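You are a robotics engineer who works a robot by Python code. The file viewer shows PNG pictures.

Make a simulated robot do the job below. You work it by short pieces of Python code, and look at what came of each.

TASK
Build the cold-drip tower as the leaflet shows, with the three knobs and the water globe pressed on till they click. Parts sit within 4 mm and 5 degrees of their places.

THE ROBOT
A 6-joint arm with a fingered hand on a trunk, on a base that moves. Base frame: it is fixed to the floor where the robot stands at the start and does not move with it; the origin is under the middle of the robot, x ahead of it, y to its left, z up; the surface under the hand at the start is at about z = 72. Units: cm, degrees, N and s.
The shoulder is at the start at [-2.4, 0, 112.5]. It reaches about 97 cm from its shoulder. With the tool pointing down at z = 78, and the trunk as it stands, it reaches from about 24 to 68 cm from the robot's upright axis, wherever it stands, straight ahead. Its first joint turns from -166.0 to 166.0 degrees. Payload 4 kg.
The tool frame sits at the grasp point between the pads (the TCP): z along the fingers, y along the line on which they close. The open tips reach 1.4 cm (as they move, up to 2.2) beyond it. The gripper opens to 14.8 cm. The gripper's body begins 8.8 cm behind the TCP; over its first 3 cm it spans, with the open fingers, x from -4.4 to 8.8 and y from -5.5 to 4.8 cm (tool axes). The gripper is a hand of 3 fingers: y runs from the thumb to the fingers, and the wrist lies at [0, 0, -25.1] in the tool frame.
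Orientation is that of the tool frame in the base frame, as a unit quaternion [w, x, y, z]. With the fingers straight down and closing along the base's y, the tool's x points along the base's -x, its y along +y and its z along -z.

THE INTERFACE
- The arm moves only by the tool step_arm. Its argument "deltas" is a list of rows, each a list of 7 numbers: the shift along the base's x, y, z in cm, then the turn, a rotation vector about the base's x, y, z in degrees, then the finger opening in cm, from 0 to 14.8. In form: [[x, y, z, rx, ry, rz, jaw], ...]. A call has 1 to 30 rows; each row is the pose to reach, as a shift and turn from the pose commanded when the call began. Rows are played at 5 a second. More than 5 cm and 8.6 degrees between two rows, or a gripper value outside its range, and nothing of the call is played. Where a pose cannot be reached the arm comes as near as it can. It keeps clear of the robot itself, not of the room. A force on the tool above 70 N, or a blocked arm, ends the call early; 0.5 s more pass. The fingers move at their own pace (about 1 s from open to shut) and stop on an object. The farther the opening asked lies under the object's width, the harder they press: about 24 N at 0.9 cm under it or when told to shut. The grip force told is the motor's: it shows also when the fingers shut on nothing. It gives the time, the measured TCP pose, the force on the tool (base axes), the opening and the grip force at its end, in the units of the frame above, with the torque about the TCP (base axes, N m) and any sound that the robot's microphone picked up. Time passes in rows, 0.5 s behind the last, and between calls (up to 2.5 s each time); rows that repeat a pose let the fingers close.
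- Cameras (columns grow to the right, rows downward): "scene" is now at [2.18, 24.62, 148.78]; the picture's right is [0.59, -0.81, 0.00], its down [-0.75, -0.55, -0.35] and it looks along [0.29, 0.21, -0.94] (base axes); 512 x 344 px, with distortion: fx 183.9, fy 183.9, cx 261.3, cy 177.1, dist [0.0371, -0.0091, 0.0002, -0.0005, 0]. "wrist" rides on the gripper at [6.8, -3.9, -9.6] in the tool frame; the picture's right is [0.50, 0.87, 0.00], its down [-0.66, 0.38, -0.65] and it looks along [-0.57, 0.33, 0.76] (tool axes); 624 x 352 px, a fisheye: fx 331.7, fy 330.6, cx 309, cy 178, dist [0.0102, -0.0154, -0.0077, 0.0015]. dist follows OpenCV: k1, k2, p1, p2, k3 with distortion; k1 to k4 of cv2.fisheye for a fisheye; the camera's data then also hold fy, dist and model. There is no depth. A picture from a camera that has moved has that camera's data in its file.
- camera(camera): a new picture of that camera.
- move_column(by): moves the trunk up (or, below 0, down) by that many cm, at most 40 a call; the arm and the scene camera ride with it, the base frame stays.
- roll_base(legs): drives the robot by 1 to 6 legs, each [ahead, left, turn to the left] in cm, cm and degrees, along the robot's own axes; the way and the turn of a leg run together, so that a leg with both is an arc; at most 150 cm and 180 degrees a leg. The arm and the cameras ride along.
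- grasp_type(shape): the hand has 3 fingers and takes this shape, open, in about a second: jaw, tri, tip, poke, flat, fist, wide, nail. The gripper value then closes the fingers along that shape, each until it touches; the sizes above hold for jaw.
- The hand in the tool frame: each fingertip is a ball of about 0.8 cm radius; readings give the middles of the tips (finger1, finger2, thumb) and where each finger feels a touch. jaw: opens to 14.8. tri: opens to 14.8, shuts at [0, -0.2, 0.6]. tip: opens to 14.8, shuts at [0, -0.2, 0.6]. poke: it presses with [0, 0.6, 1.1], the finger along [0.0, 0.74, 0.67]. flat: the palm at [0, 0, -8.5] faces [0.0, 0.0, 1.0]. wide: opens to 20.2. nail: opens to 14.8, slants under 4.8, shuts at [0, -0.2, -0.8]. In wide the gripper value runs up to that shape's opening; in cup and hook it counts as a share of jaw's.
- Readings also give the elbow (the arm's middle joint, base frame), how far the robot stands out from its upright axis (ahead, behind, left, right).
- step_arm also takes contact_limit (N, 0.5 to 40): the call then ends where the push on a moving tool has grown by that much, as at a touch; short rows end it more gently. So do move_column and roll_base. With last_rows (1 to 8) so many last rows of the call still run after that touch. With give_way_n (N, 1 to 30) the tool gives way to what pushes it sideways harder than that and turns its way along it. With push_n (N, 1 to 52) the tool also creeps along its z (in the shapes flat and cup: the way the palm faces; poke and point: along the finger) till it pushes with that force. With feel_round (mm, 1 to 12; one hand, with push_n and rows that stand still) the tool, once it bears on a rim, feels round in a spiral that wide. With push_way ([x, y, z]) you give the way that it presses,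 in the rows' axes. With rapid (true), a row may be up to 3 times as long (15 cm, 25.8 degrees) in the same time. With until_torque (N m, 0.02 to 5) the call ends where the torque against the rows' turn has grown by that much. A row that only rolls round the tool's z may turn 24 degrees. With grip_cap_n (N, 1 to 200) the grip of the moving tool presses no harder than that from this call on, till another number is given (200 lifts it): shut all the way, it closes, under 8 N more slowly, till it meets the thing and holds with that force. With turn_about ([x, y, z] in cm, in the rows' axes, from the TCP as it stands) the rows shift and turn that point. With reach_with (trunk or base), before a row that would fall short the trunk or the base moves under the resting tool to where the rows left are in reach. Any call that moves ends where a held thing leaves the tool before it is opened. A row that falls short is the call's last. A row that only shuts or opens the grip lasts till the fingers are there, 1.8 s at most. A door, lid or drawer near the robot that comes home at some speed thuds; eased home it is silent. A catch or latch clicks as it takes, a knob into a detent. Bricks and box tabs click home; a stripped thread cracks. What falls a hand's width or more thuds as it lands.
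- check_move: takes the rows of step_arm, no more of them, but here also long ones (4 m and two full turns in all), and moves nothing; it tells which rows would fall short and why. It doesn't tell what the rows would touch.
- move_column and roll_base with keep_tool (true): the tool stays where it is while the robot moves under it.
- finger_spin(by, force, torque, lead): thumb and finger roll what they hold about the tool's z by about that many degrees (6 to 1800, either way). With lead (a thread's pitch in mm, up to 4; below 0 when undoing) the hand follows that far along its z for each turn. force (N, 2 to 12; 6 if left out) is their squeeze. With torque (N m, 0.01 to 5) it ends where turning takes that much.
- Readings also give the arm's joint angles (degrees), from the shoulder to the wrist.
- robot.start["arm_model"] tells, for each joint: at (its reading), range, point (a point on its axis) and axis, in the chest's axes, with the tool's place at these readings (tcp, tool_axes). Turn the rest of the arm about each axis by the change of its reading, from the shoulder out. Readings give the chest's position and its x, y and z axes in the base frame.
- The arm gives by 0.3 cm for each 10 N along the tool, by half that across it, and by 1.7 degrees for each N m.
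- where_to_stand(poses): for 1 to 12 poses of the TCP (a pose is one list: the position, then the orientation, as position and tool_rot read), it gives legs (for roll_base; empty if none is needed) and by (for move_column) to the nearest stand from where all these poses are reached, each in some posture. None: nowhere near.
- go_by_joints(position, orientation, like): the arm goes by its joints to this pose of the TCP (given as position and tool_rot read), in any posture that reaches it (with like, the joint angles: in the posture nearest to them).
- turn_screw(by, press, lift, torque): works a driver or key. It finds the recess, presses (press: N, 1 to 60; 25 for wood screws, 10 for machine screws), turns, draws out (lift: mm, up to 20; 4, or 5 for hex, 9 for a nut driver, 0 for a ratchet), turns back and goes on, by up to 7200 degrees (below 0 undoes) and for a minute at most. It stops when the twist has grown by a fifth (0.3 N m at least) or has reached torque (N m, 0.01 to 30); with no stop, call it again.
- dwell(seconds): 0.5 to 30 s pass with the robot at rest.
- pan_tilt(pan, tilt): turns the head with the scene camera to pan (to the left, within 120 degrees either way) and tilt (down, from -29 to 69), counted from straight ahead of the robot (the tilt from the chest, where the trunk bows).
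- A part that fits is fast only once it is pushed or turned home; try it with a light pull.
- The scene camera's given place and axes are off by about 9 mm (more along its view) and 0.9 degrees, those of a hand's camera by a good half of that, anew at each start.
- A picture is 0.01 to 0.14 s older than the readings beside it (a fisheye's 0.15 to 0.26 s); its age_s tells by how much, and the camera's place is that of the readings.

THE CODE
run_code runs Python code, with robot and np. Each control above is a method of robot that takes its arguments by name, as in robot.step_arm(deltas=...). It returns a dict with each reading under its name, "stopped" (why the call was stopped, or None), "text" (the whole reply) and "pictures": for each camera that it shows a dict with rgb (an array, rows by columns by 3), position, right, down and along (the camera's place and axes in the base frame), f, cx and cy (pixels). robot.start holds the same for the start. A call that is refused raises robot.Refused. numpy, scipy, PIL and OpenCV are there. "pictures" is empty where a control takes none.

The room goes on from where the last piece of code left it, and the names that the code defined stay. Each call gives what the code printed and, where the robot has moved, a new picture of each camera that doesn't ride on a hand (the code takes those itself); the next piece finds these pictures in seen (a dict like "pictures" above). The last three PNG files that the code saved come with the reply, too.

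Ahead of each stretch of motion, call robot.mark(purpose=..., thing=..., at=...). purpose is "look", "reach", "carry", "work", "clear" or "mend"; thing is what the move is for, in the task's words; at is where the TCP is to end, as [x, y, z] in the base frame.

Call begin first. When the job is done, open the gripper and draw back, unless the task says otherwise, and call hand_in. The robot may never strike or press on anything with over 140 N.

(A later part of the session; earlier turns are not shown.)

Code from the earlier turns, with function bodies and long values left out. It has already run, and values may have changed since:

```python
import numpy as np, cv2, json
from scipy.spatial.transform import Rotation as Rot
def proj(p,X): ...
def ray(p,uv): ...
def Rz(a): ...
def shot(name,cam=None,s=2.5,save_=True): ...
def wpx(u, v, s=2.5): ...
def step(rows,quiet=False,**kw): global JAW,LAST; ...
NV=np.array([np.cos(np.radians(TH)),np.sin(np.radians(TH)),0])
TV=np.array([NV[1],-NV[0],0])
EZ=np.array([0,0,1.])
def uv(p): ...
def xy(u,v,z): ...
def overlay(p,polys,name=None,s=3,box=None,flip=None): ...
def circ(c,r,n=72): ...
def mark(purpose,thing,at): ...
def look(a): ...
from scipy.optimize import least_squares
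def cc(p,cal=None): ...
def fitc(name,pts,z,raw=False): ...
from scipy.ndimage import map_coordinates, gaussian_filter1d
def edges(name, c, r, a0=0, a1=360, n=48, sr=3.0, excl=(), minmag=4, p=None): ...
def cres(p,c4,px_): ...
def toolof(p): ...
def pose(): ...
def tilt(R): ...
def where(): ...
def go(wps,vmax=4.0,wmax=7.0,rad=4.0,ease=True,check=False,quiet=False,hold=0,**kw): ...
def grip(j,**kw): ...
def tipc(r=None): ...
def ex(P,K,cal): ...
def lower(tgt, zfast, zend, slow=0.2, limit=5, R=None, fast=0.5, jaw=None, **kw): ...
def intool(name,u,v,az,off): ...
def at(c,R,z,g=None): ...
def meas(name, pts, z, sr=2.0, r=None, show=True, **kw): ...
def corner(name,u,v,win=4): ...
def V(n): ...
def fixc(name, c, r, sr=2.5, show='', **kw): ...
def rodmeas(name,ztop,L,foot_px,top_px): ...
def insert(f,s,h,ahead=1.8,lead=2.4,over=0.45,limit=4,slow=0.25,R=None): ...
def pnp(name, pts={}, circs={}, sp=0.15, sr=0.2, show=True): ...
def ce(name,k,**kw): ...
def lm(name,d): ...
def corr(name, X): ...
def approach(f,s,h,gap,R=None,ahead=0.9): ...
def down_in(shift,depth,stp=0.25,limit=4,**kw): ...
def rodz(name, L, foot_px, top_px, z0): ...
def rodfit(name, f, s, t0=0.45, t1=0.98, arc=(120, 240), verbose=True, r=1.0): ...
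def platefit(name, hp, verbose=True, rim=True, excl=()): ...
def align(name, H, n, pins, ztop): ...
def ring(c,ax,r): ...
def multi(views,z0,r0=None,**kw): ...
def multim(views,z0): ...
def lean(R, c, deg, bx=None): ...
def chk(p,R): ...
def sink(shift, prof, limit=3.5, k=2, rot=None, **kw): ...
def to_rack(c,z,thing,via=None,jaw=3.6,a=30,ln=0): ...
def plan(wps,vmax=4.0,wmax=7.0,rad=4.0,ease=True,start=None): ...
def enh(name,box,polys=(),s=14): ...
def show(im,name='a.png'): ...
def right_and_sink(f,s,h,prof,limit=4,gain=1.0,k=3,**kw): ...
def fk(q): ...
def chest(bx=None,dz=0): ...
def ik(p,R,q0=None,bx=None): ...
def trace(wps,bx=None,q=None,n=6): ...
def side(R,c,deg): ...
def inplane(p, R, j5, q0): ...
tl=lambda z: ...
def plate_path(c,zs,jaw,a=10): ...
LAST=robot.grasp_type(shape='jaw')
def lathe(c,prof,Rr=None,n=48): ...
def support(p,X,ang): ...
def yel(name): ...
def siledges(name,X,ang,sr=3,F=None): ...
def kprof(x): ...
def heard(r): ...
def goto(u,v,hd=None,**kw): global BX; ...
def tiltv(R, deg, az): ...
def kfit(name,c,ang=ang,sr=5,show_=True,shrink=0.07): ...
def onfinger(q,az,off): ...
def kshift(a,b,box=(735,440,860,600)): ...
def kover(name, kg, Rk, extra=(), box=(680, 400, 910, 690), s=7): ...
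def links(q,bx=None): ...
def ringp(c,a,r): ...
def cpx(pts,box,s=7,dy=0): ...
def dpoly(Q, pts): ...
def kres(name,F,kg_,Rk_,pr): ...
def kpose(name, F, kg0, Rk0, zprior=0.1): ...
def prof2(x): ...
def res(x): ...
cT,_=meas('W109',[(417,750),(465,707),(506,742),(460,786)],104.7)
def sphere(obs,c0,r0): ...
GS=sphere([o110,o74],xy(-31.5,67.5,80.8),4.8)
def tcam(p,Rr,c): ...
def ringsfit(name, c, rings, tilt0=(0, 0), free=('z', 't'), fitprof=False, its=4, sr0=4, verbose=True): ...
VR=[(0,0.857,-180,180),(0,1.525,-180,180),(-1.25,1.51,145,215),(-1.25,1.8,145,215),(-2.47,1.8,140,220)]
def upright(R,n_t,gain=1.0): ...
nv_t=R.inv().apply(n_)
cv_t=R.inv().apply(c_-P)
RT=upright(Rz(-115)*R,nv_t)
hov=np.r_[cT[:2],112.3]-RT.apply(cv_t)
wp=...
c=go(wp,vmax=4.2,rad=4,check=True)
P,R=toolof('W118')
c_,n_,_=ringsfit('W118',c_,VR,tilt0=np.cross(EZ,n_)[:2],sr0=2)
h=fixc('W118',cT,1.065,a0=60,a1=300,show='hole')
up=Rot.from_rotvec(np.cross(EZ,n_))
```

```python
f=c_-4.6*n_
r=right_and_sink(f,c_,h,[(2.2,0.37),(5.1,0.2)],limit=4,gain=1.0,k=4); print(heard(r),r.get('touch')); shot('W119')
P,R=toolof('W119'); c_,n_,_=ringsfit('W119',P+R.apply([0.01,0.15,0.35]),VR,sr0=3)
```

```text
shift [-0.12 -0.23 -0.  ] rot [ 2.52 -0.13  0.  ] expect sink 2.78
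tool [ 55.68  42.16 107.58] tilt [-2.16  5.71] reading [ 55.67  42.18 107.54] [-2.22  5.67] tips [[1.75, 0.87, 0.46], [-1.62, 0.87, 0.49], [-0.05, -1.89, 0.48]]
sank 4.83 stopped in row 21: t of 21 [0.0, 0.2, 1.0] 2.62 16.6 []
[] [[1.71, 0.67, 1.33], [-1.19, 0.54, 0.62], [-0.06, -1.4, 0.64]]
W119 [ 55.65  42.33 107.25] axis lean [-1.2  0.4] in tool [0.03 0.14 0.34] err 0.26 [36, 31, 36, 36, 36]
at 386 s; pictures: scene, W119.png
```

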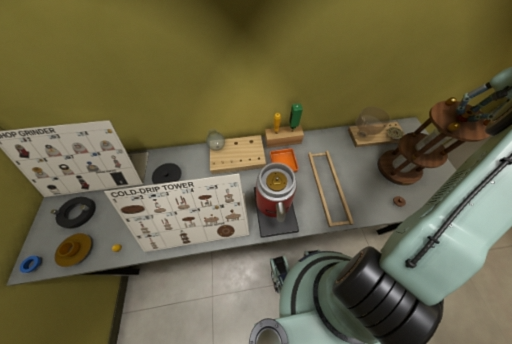

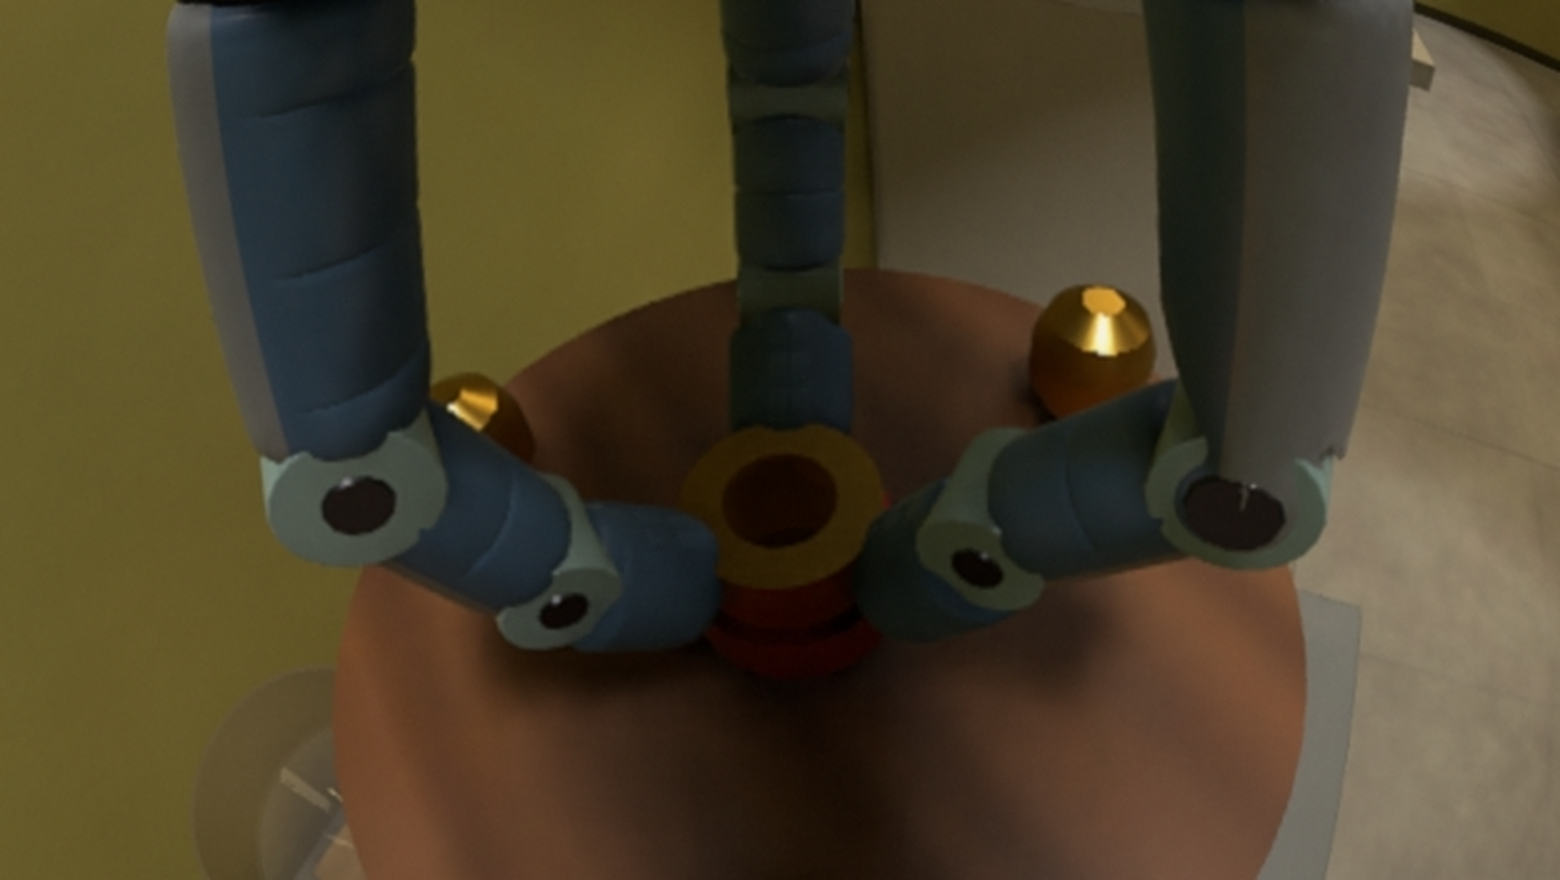

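```python
p,R=pose(); mark('clear','valve',p+[0,0,5])
step([[0,0,0,0,0,0,4.6]],quiet=True)
step([[0,0,z,0,0,0,4.6] for z in (0.8,2.4,4.0,5.0,5.0,5.0)],quiet=True); print(heard(LAST)); where(); shot('W120')
VT,nV,_=ringsfit('W120',xy(55.65,42.33,107.27),VR,sr0=3)
def sedges(name,c,r,angs,sr=3,minmag=1.0,excl=()):
    p=cc(name); w=c-p['position']; D=np.linalg.norm(w); w=w/D; e1=np.cross(w,EZ); e1/=np.linalg.norm(e1); e2=np.cross(e1,w)
    rr=r*np.sqrt(1-(r/D)**2); cc_=c-w*r*r/D; out=[]; im=p['rgb'].astype(float); s=np.arange(-sr-1,sr+1.01,0.25)
    for a in np.radians(angs):
        X=lambda a:cc_+rr*(np.cos(a)*e1+np.sin(a)*e2); q,q2=proj(p,np.array([X(a),X(a+.01)])); t=(q2-q)/np.linalg.norm(q2-q); nn=np.array([t[1],-t[0]])
        if not(5<q[0]<618 and 5<q[1]<346): continue
        tu=(np.array([623,351])-q+0.5)*2.5
        if any(b[0]<tu[0]<b[2] and b[1]<tu[1]<b[3] for b in excl): continue
        P_=q+s[:,None,None]*nn+np.arange(-2,3)[None,:,None]*t
        pr=np.stack([map_coordinates(im[...,k],[P_[...,1],P_[...,0]],order=1).mean(1) for k in range(3)],1); g=np.linalg.norm(gaussian_filter1d(pr,2.5,axis=0,order=1),axis=1)*4
        i=np.argmax(g[4:-4])+4
        if g[i]>minmag: out.append(q+s[i]*nn)
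    return np.array(out)
def sout(name,c,r):
    p=cc(name); w=c-p['position']; D=np.linalg.norm(w); w=w/D; e1=np.cross(w,EZ); e1/=np.linalg.norm(e1); e2=np.cross(e1,w); a=np.linspace(0,2*np.pi,90)[:,None]
    return c-w*r*r/D+r*np.sqrt(1-(r/D)**2)*(np.cos(a)*e1+np.sin(a)*e2)
x=np.array(GS)
vs={'W110':[(0,0,380,880),(0,440,470,880),(470,520,660,880),(725,0,860,420)],'W113':[(0,0,412,880)],'W116':[(0,0,435,880),(0,400,620,880),(715,0,860,880)],'W47':[],'W20':[(0,0,440,880),(0,380,540,880)]}
for it in range(3):
    E={n:sedges(n,x[:3],x[3],np.arange(-220,45,5),sr=3 if it==0 else 2,excl=ex_) for n,ex_ in vs.items()}
    def res(y): return np.concatenate([np.linalg.norm(np.cross(ray(cc(n),e),y[:3]-cc(n)['position']),axis=1)-y[3] for n,e in E.items()])
    s=least_squares(res,x,loss='soft_l1',f_scale=0.03); x=s.x
print(uv(x[:3]),x[3],np.abs(s.fun).mean()); GS=x
for z in (86.84,87.0,87.15): meas('W110',[(396,160),(440,115),(530,96),(594,122),(545,165),(460,185)],z); meas('W74',[(988,300),(1060,254),(1158,320),(1100,367),(1020,340)],z)
show(enh('W110',(360,70,760,560),[(sout('W110',GS[:3],GS[3]),(255,0,0))],s=4))
```

```text
['mean force: [0.1, -0.07, 0.29]']
tool [ 55.68  42.11 112.66] tilt [-2.08  5.64] reading [ 55.61  42.05 112.53] [-2.08  5.59] tips [[2.74, 1.56, 0.56], [-2.67, 1.61, 0.48], [0.0, -3.14, 0.58]]
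W120 [ 54.86  41.79 108.79] axis lean [-13.6 -10.4] in tool [ 0.62 -0.75  3.84] err 0.62 [16, 33, 31, 36, 36] 
[-31.48  67.44  80.41] 4.680742827670909 0.05671195411529258
circle W110 [-31.84  67.61  86.84] r 2.291 n 40 err 0.14 in tool [-3.95  9.59 -1.48]
circle W74 [-31.41  67.78  86.84] r 2.243 n 43 err 0.2 in tool [-10.37  -2.14   3.18]
circle W110 [-31.48  67.49  87.  ] r 2.24 n 40 err 0.14 in tool [-3.73  9.29 -1.66]
circle W74 [-31.39  67.57  87.  ] r 2.214 n 43 err 0.2 in tool [-10.16  -2.16   3.02]
circle W110 [-31.15  67.37  87.15] r 2.192 n 40 err 0.14 in tool [-3.51  9.01 -1.83]
circle W74 [-31.37  67.37  87.15] r 2.187 n 43 err 0.2 in tool [-9.96 -2.18  2.87]
at 389 s; pictures: scene, W120.png, a.png
```

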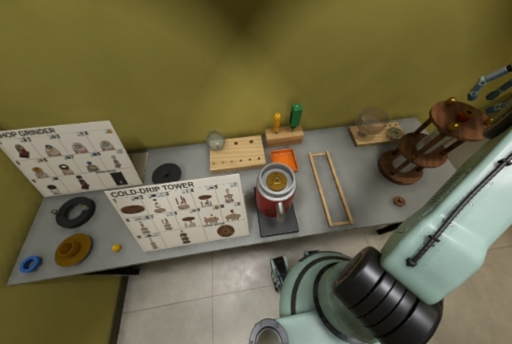

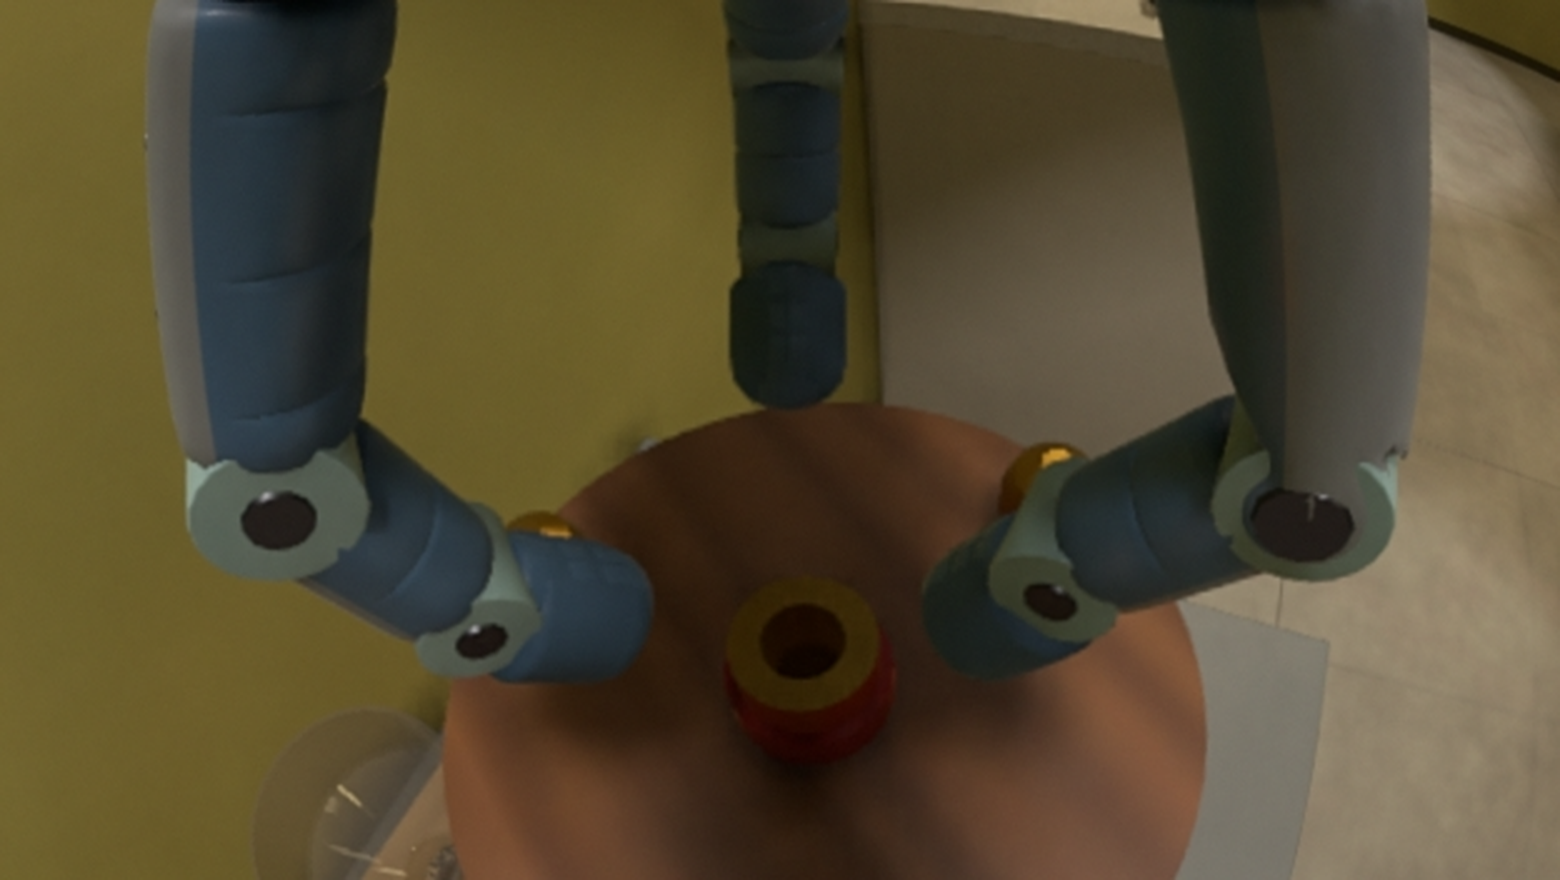

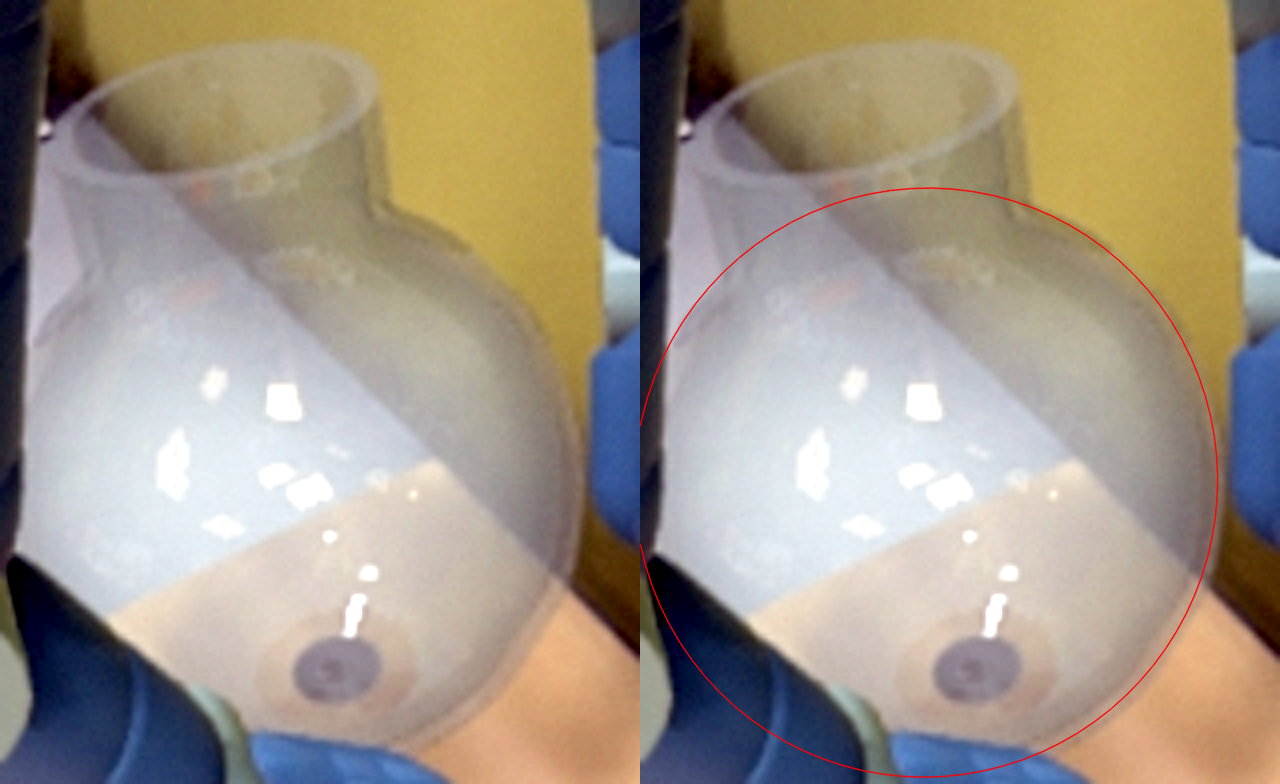

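```python
VT,_=meas('W120',[(761,641),(804,603),(846,641),(804,679)],107.27); v2=meas('W120',[(728,645),(803,578),(880,645),(803,712)],107.27,r=1.522,minmag=1.5)
GC0=xy(-31.42,67.47,80.47); RG=lean(look(58),GC0,10); print(tilt(RG)); tz=RG.apply([0,0,1])
tg=GC0-RG.apply([0,0,0.55]); print(uv(tg))
wp=[(xy(38,48,113),tiltv(look(-45),7,85),6),(xy(-3,57,106),lean(look(25),xy(-3,57,0),9),10),(tg-16*tz+3*TV-1*NV,RG,11.8),(tg-9*tz,RG,11.8),(tg-4.5*tz,RG,11.8)]
go(wp+[(tg,RG,11.8)],vmax=4.4,rad=4,check=True)
RT=Rz(-80)*RG; print(tilt(RT)); chk(xy(55.5,42.3,117),RT); chk(xy(55.5,42.3,112),RT); chk(tg+[0,0,3.5],RG)
```

```text
circle W120 [ 55.82  42.51 107.27] r 0.851 n 48 err 0.09 in tool [-0.34 -0.1   5.39]
circle W120 [ 55.8  42.5 107.3] r 1.522 n 48 err 0.16 in tool [-0.32 -0.11  5.36]
[-4.57  8.84]
[-31.38  67.39  81.01]
every row is in reach
fingertips at the last pose, as now bent (base frame): [[13.8, 70.3, 79.9], [14.6, 75.6, 80.9], [18.8, 72.2, 80.3]]
[7.91 6.03]
[ 55.5  42.3 117. ] [7.91 6.03] every row is in reach
[ 55.5  42.3 112. ] [7.91 6.03] every row is in reach
[-31.38  67.39  84.51] [-4.57  8.84] every row is in reach
at 389 s; pictures: scene
```

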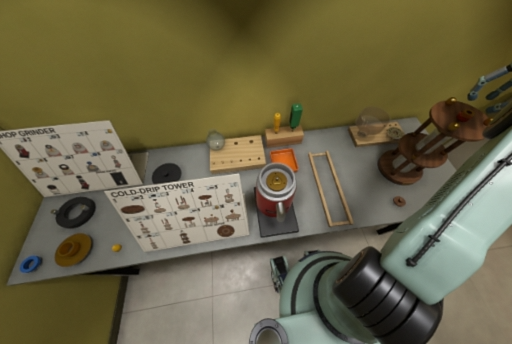

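```python
mark('reach','water globe',tg)
go(wp+[(tg,RG,11.4)],vmax=4.3,rad=4,hold=2,quiet=True); where(); print(LAST['contact_force'],LAST.get('touch')); shot('W121')
overlay(cc('W121'),[(sout('W121',GC0,4.7),(255,0,0)),(circ(xy(-31.42,67.5,87.03),2.22),(255,0,0)),(circ(xy(-31.42,67.47,75.95),0.83),(255,0,0))],'a.png',s=2.5)
```

```text
tool [-31.34  67.57  80.9 ] tilt [-4.56  8.76] reading [-31.43  67.34  80.9 ] [-4.58  8.85] tips [[5.57, 3.24, 0.64], [-5.65, 3.29, 0.58], [0.01, -6.48, 0.6]]
[-0.7, -0.6, -0.5] None
at 396 s; pictures: scene, W121.png, a.png
```

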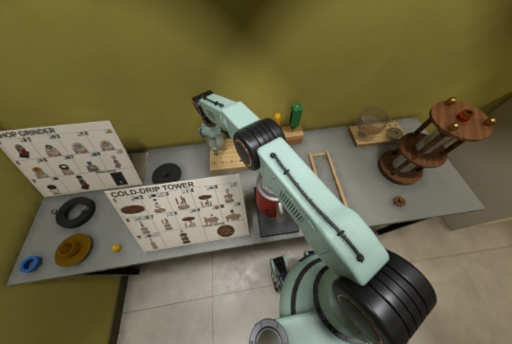

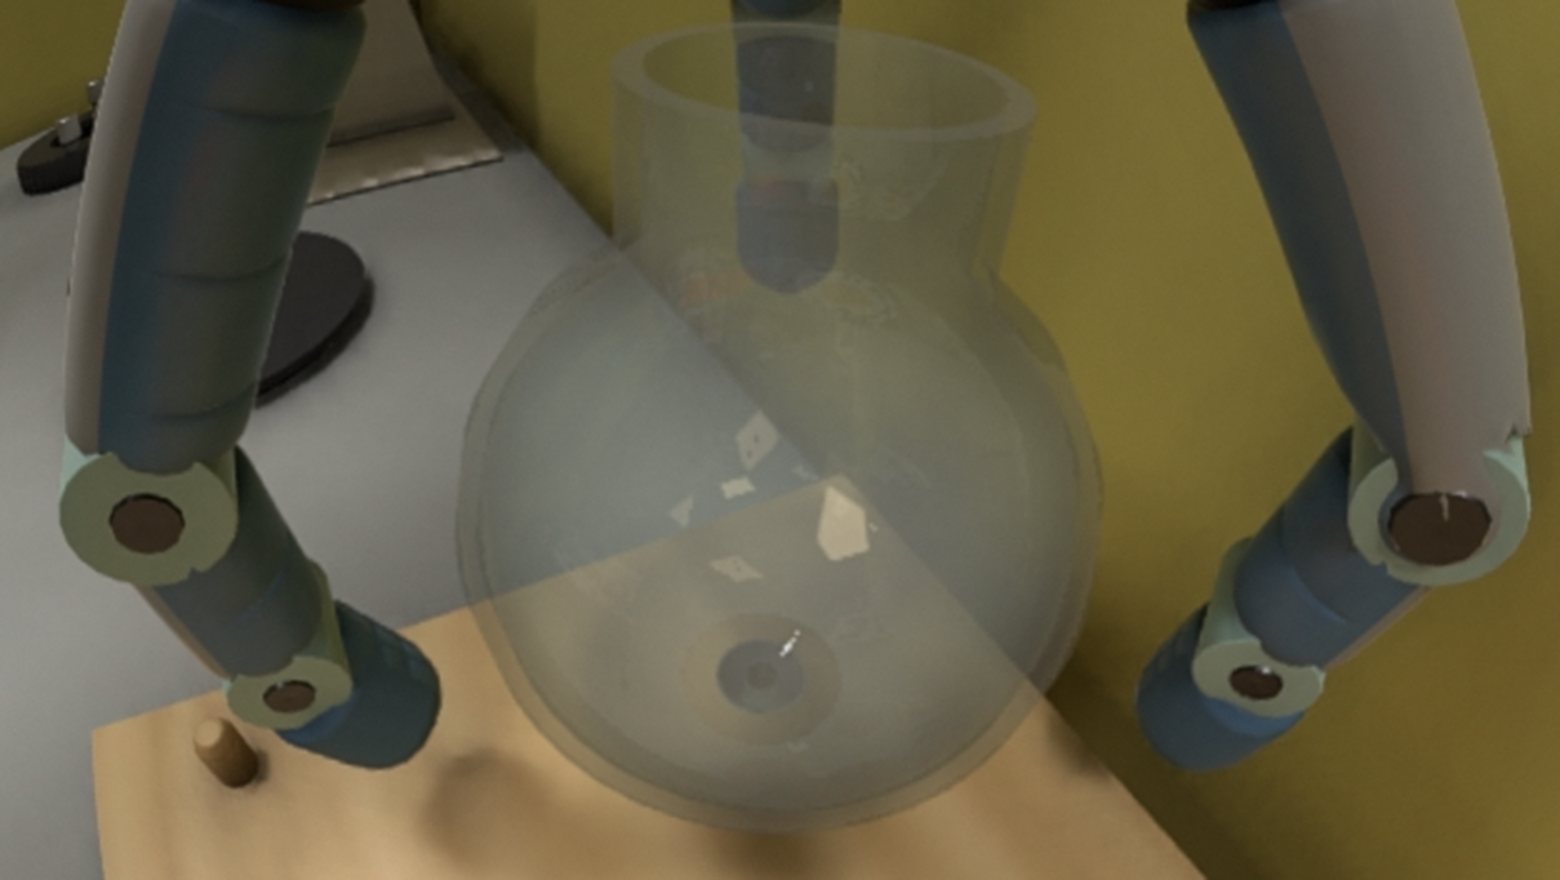

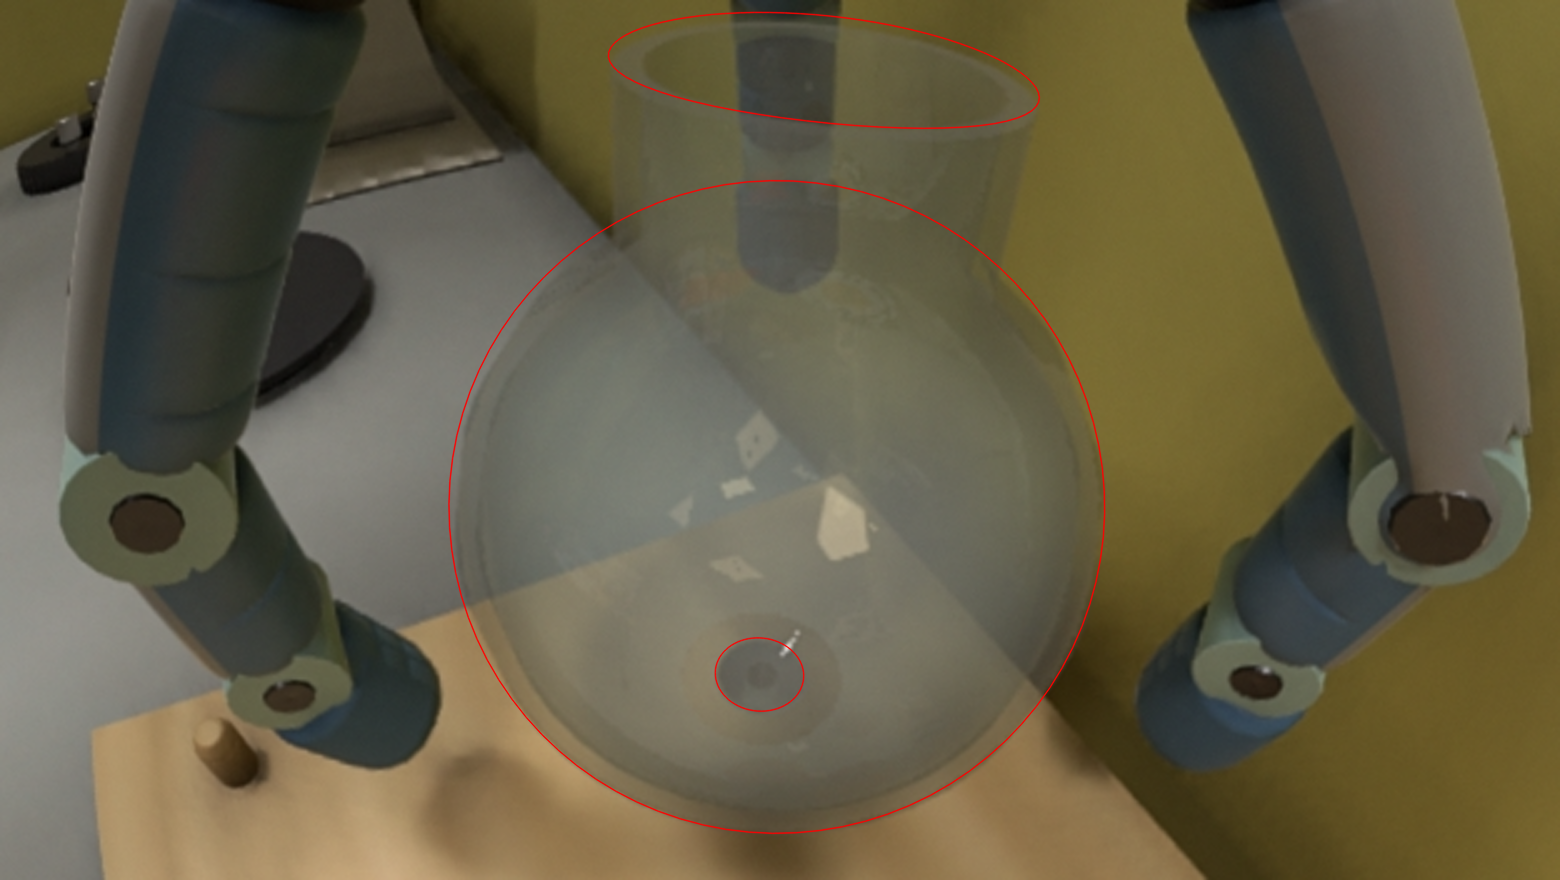

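```python
shot('W122',save_=False)
rimo=[(611,72),(650,33),(720,21),(860,29),(960,55),(1020,88),(1036,110),(1000,137),(930,144),(850,139),(700,119),(640,98)]
rimi=[(643,66),(680,42),(740,35),(860,44),(950,67),(1006,103),(980,123),(920,128),(850,123),(720,105),(665,88)]
def gfit(name,rim0,n0,prof,fitprof=False,its=4,sr0=3,excl=(),verbose=True):
    # prof: rim outer r, rim inner r, ball centre depth, ball r, bottom depth, spout r
    p=cc(name); t0=np.cross(EZ,n0)[:2]; x=np.r_[rim0,t0]; prof=np.array(prof,float)
    for it in range(its):
        sr=sr0 if it<2 else 1.5; Rr=Rot.from_rotvec([x[3],x[4],0]); q=tcam(p,Rr,x[:3]); n=Rr.apply(EZ)
        E=[edges(name,x[:3],prof[0],p=q,n=60,sr=sr,minmag=0.8,excl=[(730,0,845,60)]),edges(name,x[:3],prof[1],p=q,n=60,sr=sr,minmag=0.8,excl=[(730,0,845,60)])]
        Es=sedges(name,x[:3]-n*prof[2],prof[3],np.arange(-215,36,4),sr=sr,minmag=0.8,excl=excl); D=ray(p,Es)
        def res(y):
            Rr=Rot.from_rotvec([y[3],y[4],0]); q=tcam(p,Rr,y[:3]); pf=np.r_[prof[0],y[5:8]] if fitprof else prof; w=y[:3]-Rr.apply(EZ)*pf[2]-p['position']
            o=[cres(q,np.r_[y[:3],pf[k]],E[k]) for k in(0,1)]+[(np.linalg.norm(np.cross(D,w),axis=1)-pf[3])*27]
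            if fitprof: o.append((y[3:5]-t0)*1e4)
            return np.concatenate(o)
        s=least_squares(res,np.r_[x,prof[1:4]] if fitprof else x,loss='soft_l1',f_scale=0.4); x=s.x[:5]
        if fitprof: prof[1:4]=s.x[5:]
    n=Rot.from_rotvec([x[3],x[4],0]).apply(EZ); P,R=toolof(name)
    if verbose: print(name,'rim',uv(x[:3]),'lean',np.round(np.degrees([n@TV,n@NV]),2),'ball in tool',np.round(R.inv().apply(x[:3]-n*prof[2]-P),2),'err',round(np.abs(s.fun).mean(),2),[len(e) for e in E],len(Es),np.round(prof,3))
    return x[:3],n,prof
c_,r_=fitc('W122',rimo,86.93); print(uv(c_),r_,fitc('W122',rimi,86.93)[1])
rim,n_,GP=gfit('W122',c_,EZ,[2.22,1.9,6.55,4.66],fitprof=True)
rim,n_,_=gfit('W122',rim,EZ,GP)
hb,_=meas('W122',[(717,676),(760,640),(803,676),(760,713)],75.95)
r=grip(0,grip_cap_n=18); print(tipc()); shot('W123')
rim,n_,_=gfit('W123',rim,EZ,GP,excl=[(0,580,530,880),(1040,580,1560,880)])
```

```text
[-31.35  67.41  86.93] 2.207354745725556 1.7080124278227957
W122 rim [-31.46  67.54  86.9 ] lean [0. 0.] ball in tool [0.08 0.12 0.63] err 0.34 [54, 49] 63 [2.22  1.913 6.634 4.712]
W122 rim [-31.45  67.54  86.9 ] lean [0.05 0.02] ball in tool [0.08 0.12 0.63] err 0.34 [54, 49] 63 [2.22  1.913 6.634 4.712]
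circle W122 [-31.37  67.46  75.95] r 0.807 n 39 err 0.17 in tool [0.94 0.09 4.86]
{'t': 398.0, 'stopped': None, 'position': [15.64, 72.76, 80.88], 'tool_rot': [0.067, -0.644, 0.76, 0.056], 'contact_force': [-1.4, 0.8, -0.3], 'moment': [0.0, 0.06, 0.03], 'grip_width': 8.77, 'grasp_force': 17.5}
  | mean force: [-0.43, 0.32, 0.15]
  | touch: [[4.09, 2.23, 0.58], [-3.81, 2.34, 0.63], [-0.02, -4.85, 0.43]]
  | joint angles: [-25.5, 71.8, 0.0, 35.4, -3.5, 56.0, -90.3]
  | joints allow a turn about the tool's z of: [260.0, -80.0]
  | robot x, y, heading: [3.23, 0.76, 53.3]
(array([ 0.19813317, -0.16162476,  0.61      ]), np.float64(4.376400620687712))
W123 rim [-31.34  67.47  86.93] lean [-0.58 -1.18] ball in tool [ 0.11 -0.13  0.6 ] err 0.67 [39, 37] 50 [2.22  1.913 6.634 4.712]
at 398 s; pictures: scene, W123.png
```

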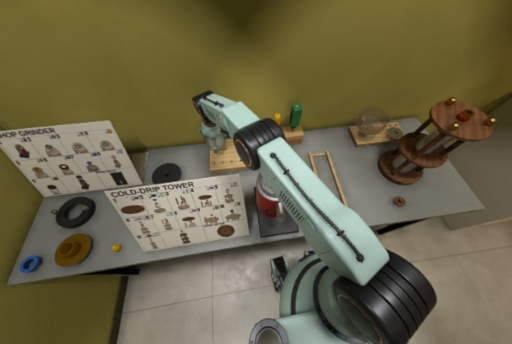

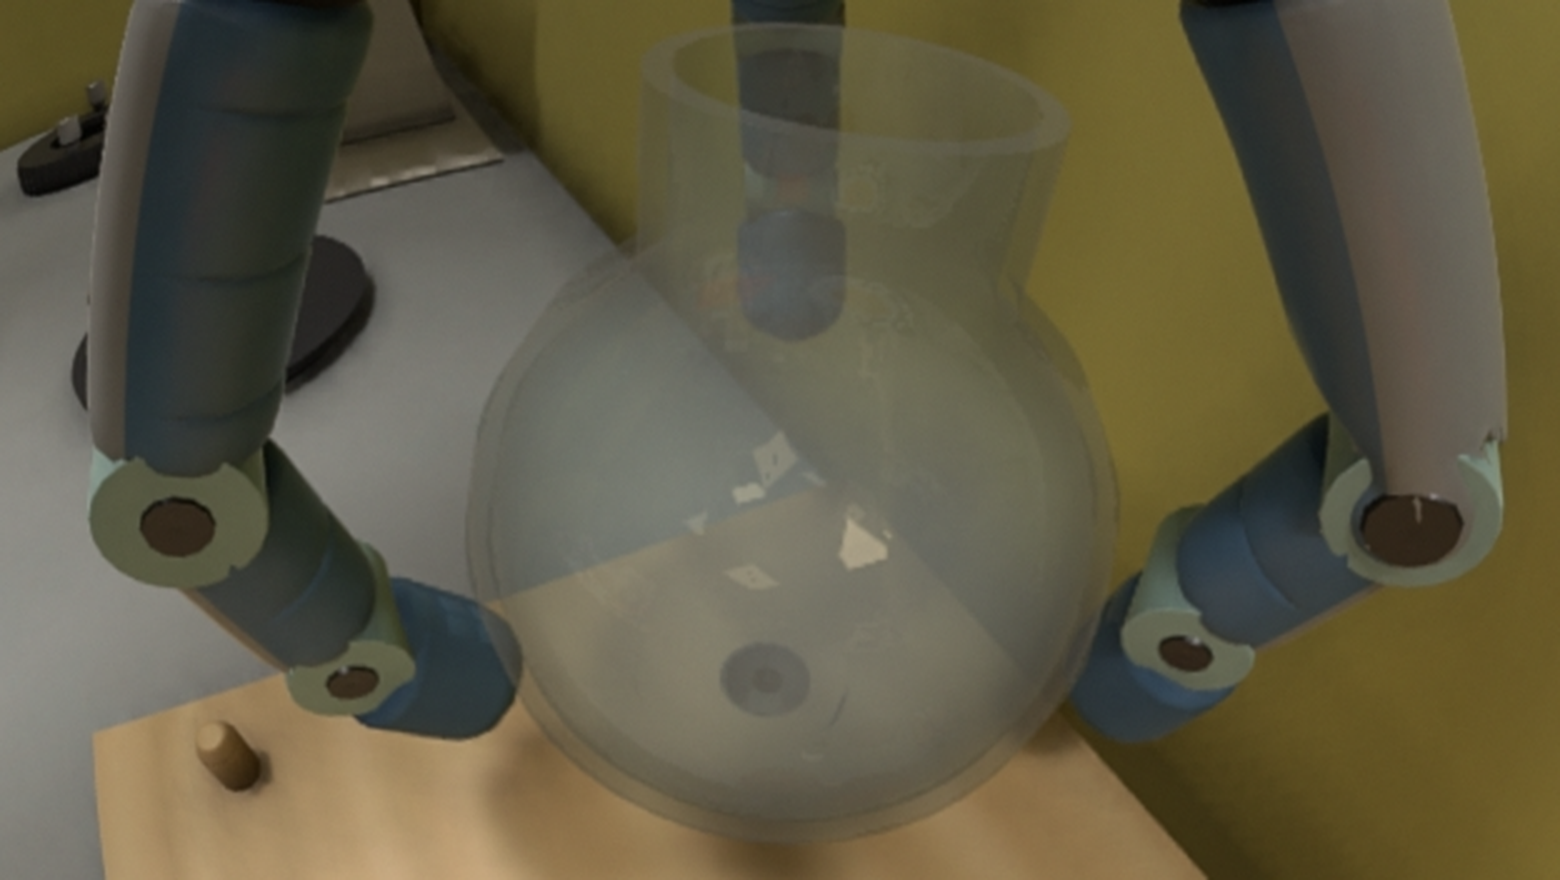

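```python
EXG=[(0,570,540,880),(1050,570,1560,880)]
def ginit(name,rimpts,sph,prof=None):
    prof=GP; p=cc(name); P,R=toolof(name); D=ray(p,np.array([wpx(*q) for q in sph])); e=np.array([wpx(*q) for q in rimpts]); c0=P+R.apply([0.1,0,0.6])+[0,0,prof[2]]
    def res(y):
        Rr=Rot.from_rotvec([y[3],y[4],0]); w=y[:3]-Rr.apply(EZ)*prof[2]-p['position']
        return np.r_[cres(tcam(p,Rr,y[:3]),np.r_[y[:3],prof[0]],e),(np.linalg.norm(np.cross(D,w),axis=1)-prof[3])*27]
    s=least_squares(res,[*c0,0,0]); return s.x[:3],Rot.from_rotvec([s.x[3],s.x[4],0]).apply(EZ)
def gover(name,rim,n,extra=(),out='a.png'):
    up=Rot.from_rotvec(np.cross(EZ,n))
    overlay(cc(name),[(sout(name,rim-n*GP[2],GP[3]),(255,0,0))]+[(rim+up.apply(circ([0,0,-z],r)),(255,0,0)) for z,r in [(0,GP[0]),(0,GP[1]),(10.95,0.8)]]+list(extra),out,s=4,box=(440,0,1160,880))
rim,n_=ginit('W123',[(641,70),(680,33),(760,21),(900,34),(1000,68),(1071,124),(1030,151),(960,156),(850,146),(700,115)],[(467,520),(490,395),(560,288),(1120,510),(1085,385),(1030,292),(800,843),(620,780),(980,785)])
rim,n_,_=gfit('W123',rim,n_,GP,excl=EXG,sr0=2); gover('W123',rim,n_)
```

```text
W123 rim [-31.16  67.7   86.92] lean [1.06 0.77] ball in tool [ 0.11 -0.12  0.61] err 0.31 [53, 47] 47 [2.22  1.913 6.634 4.712]
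at 398 s; pictures: a.png
```

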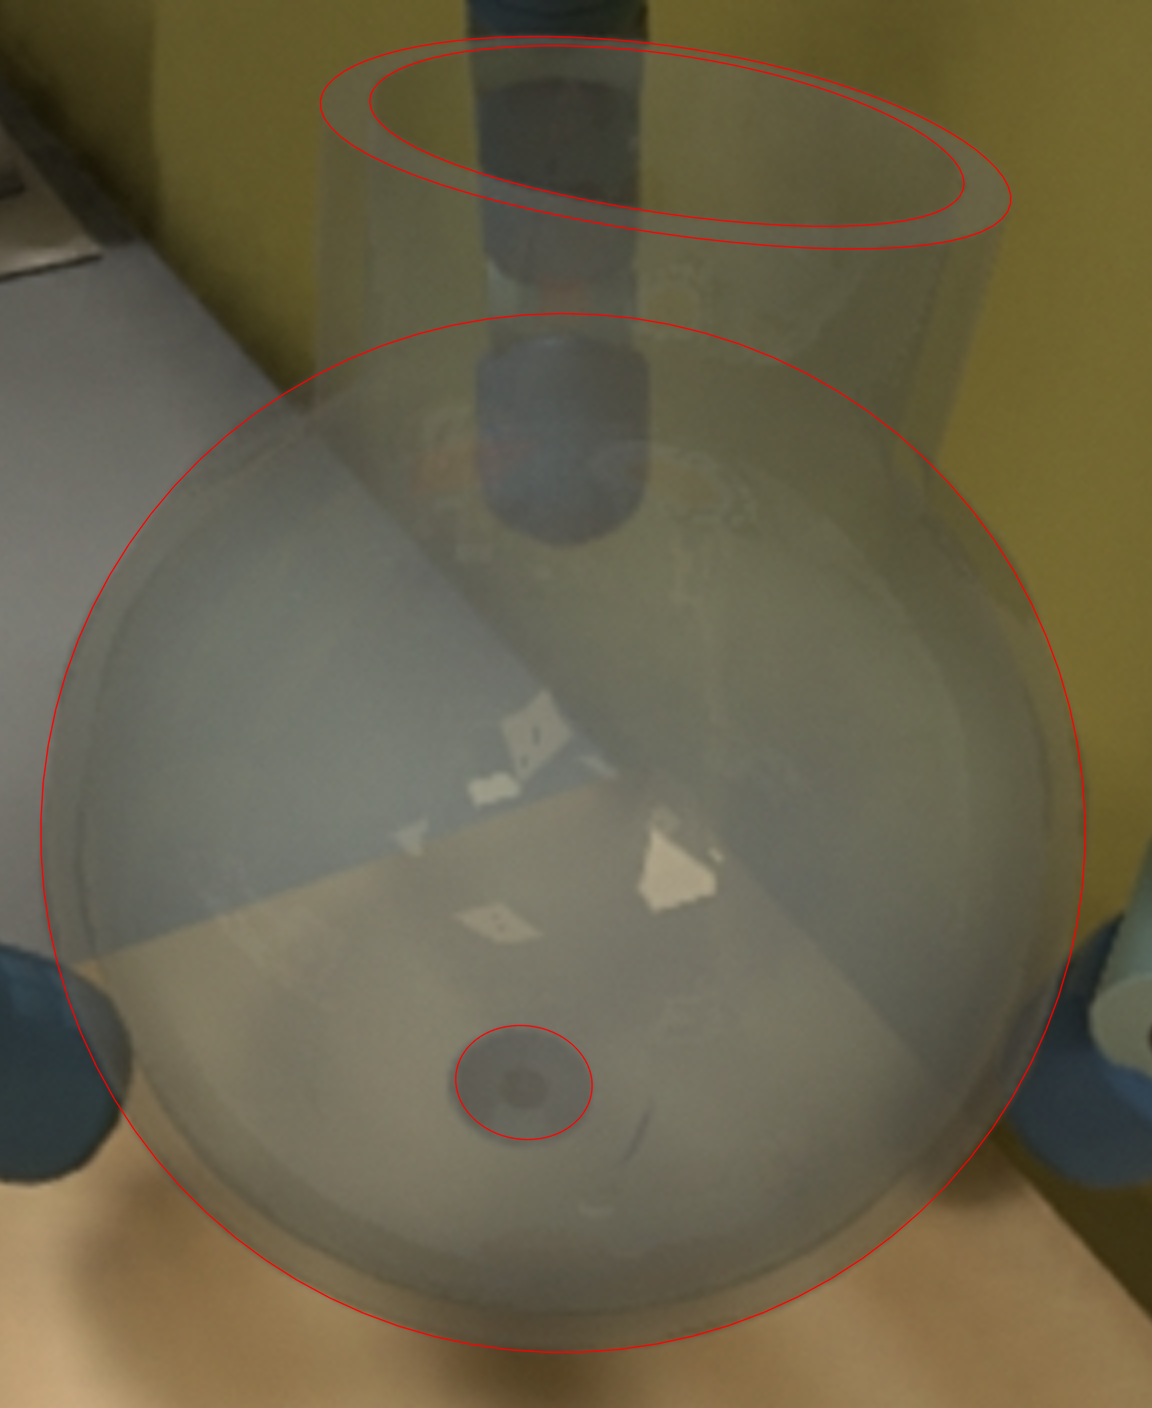

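```python
P,R=toolof('W123'); ng_t=R.inv().apply(n_); rim_t=R.inv().apply(rim-P); GD=10.95
RT=upright(Rz(-80)*R,ng_t); fin=VT+[0,0,GD]-RT.apply(rim_t); hov=fin+[0,0,3.3]; print(uv(fin),tilt(RT))
mark('carry','water globe',fin)
r=step([[*(n_*z),0,0,0,0] for z in (0.3,0.75,1.25,1.75,2.25,2.75,3.2)],contact_limit=6)
if not r['stopped']:
    wp=[(xy(-30,65.3,89),R,0),(xy(-22,59,100),Rz(-10)*R,0),(xy(-3,56,109),Rz(-30)*R,0),(xy(34,49,117),upright(Rz(-68)*R,ng_t),0),(hov+[0,0,0.8]-4*TV+1.2*NV,RT,0),(hov,RT,0)]
    c=go(wp,vmax=4.0,rad=4,check=True)
    if c['text'].startswith('every'):
        go(wp,vmax=4.0,rad=4,hold=2,quiet=True); where(); shot('W124'); print(LAST['grasp_force'],LAST['touch'],LAST['contact_force'])
        P,R=toolof('W124'); rim,n_,_=gfit('W124',P+R.apply(rim_t),R.apply(ng_t),GP,excl=EXG,sr0=3); gover('W124',rim,n_,[(circ(VT,0.855),(0,255,0)),(circ(VT,1.52),(0,255,0))])
```

```text
[ 55.73  42.62 112.2 ] [8.73 5.19]
{'t': 399.9, 'stopped': None, 'position': [15.71, 72.49, 84.14], 'tool_rot': [0.067, -0.644, 0.76, 0.056], 'contact_force': [0.9, 0.0, -1.3], 'moment': [0.02, 0.03, -0.03], 'grip_width': 8.75, 'grasp_force': 17.6}
  | touch: [[4.13, 2.16, 0.62], [-3.81, 2.36, 0.51], [0.04, -4.79, 0.54]]
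  | joint angles: [-25.6, 68.1, 0.0, 37.6, -3.6, 57.4, -90.2]
  | joints allow a turn about the tool's z of: [260.0, -80.0]
  | robot x, y, heading: [3.23, 0.76, 53.3]
every row is in reach
fingertips at the last pose, as now bent (base frame): [[65.9, 2.5, 114.0], [74.6, 2.6, 115.5], [70.5, -5.2, 114.9]]
tool [ 55.79  42.57 115.47] tilt [8.68 5.13] reading [ 55.87  42.66 115.31] [8.79 5.05] tips [[4.36, 2.61, 0.52], [-4.19, 2.44, 0.58], [0.02, -5.19, 0.57]]
18.2 [[4.03, 2.28, 0.6], [-3.79, 2.42, 0.55], [-0.15, -4.7, 0.52]] [0.2, 0.0, -1.1]
W124 rim [ 55.79  42.67 121.46] lean [-0.6   0.87] ball in tool [ 0.06 -0.03  0.65] err 0.35 [54, 46] 48 [2.22  1.913 6.634 4.712]
at 407 s; pictures: scene, W124.png, a.png
```

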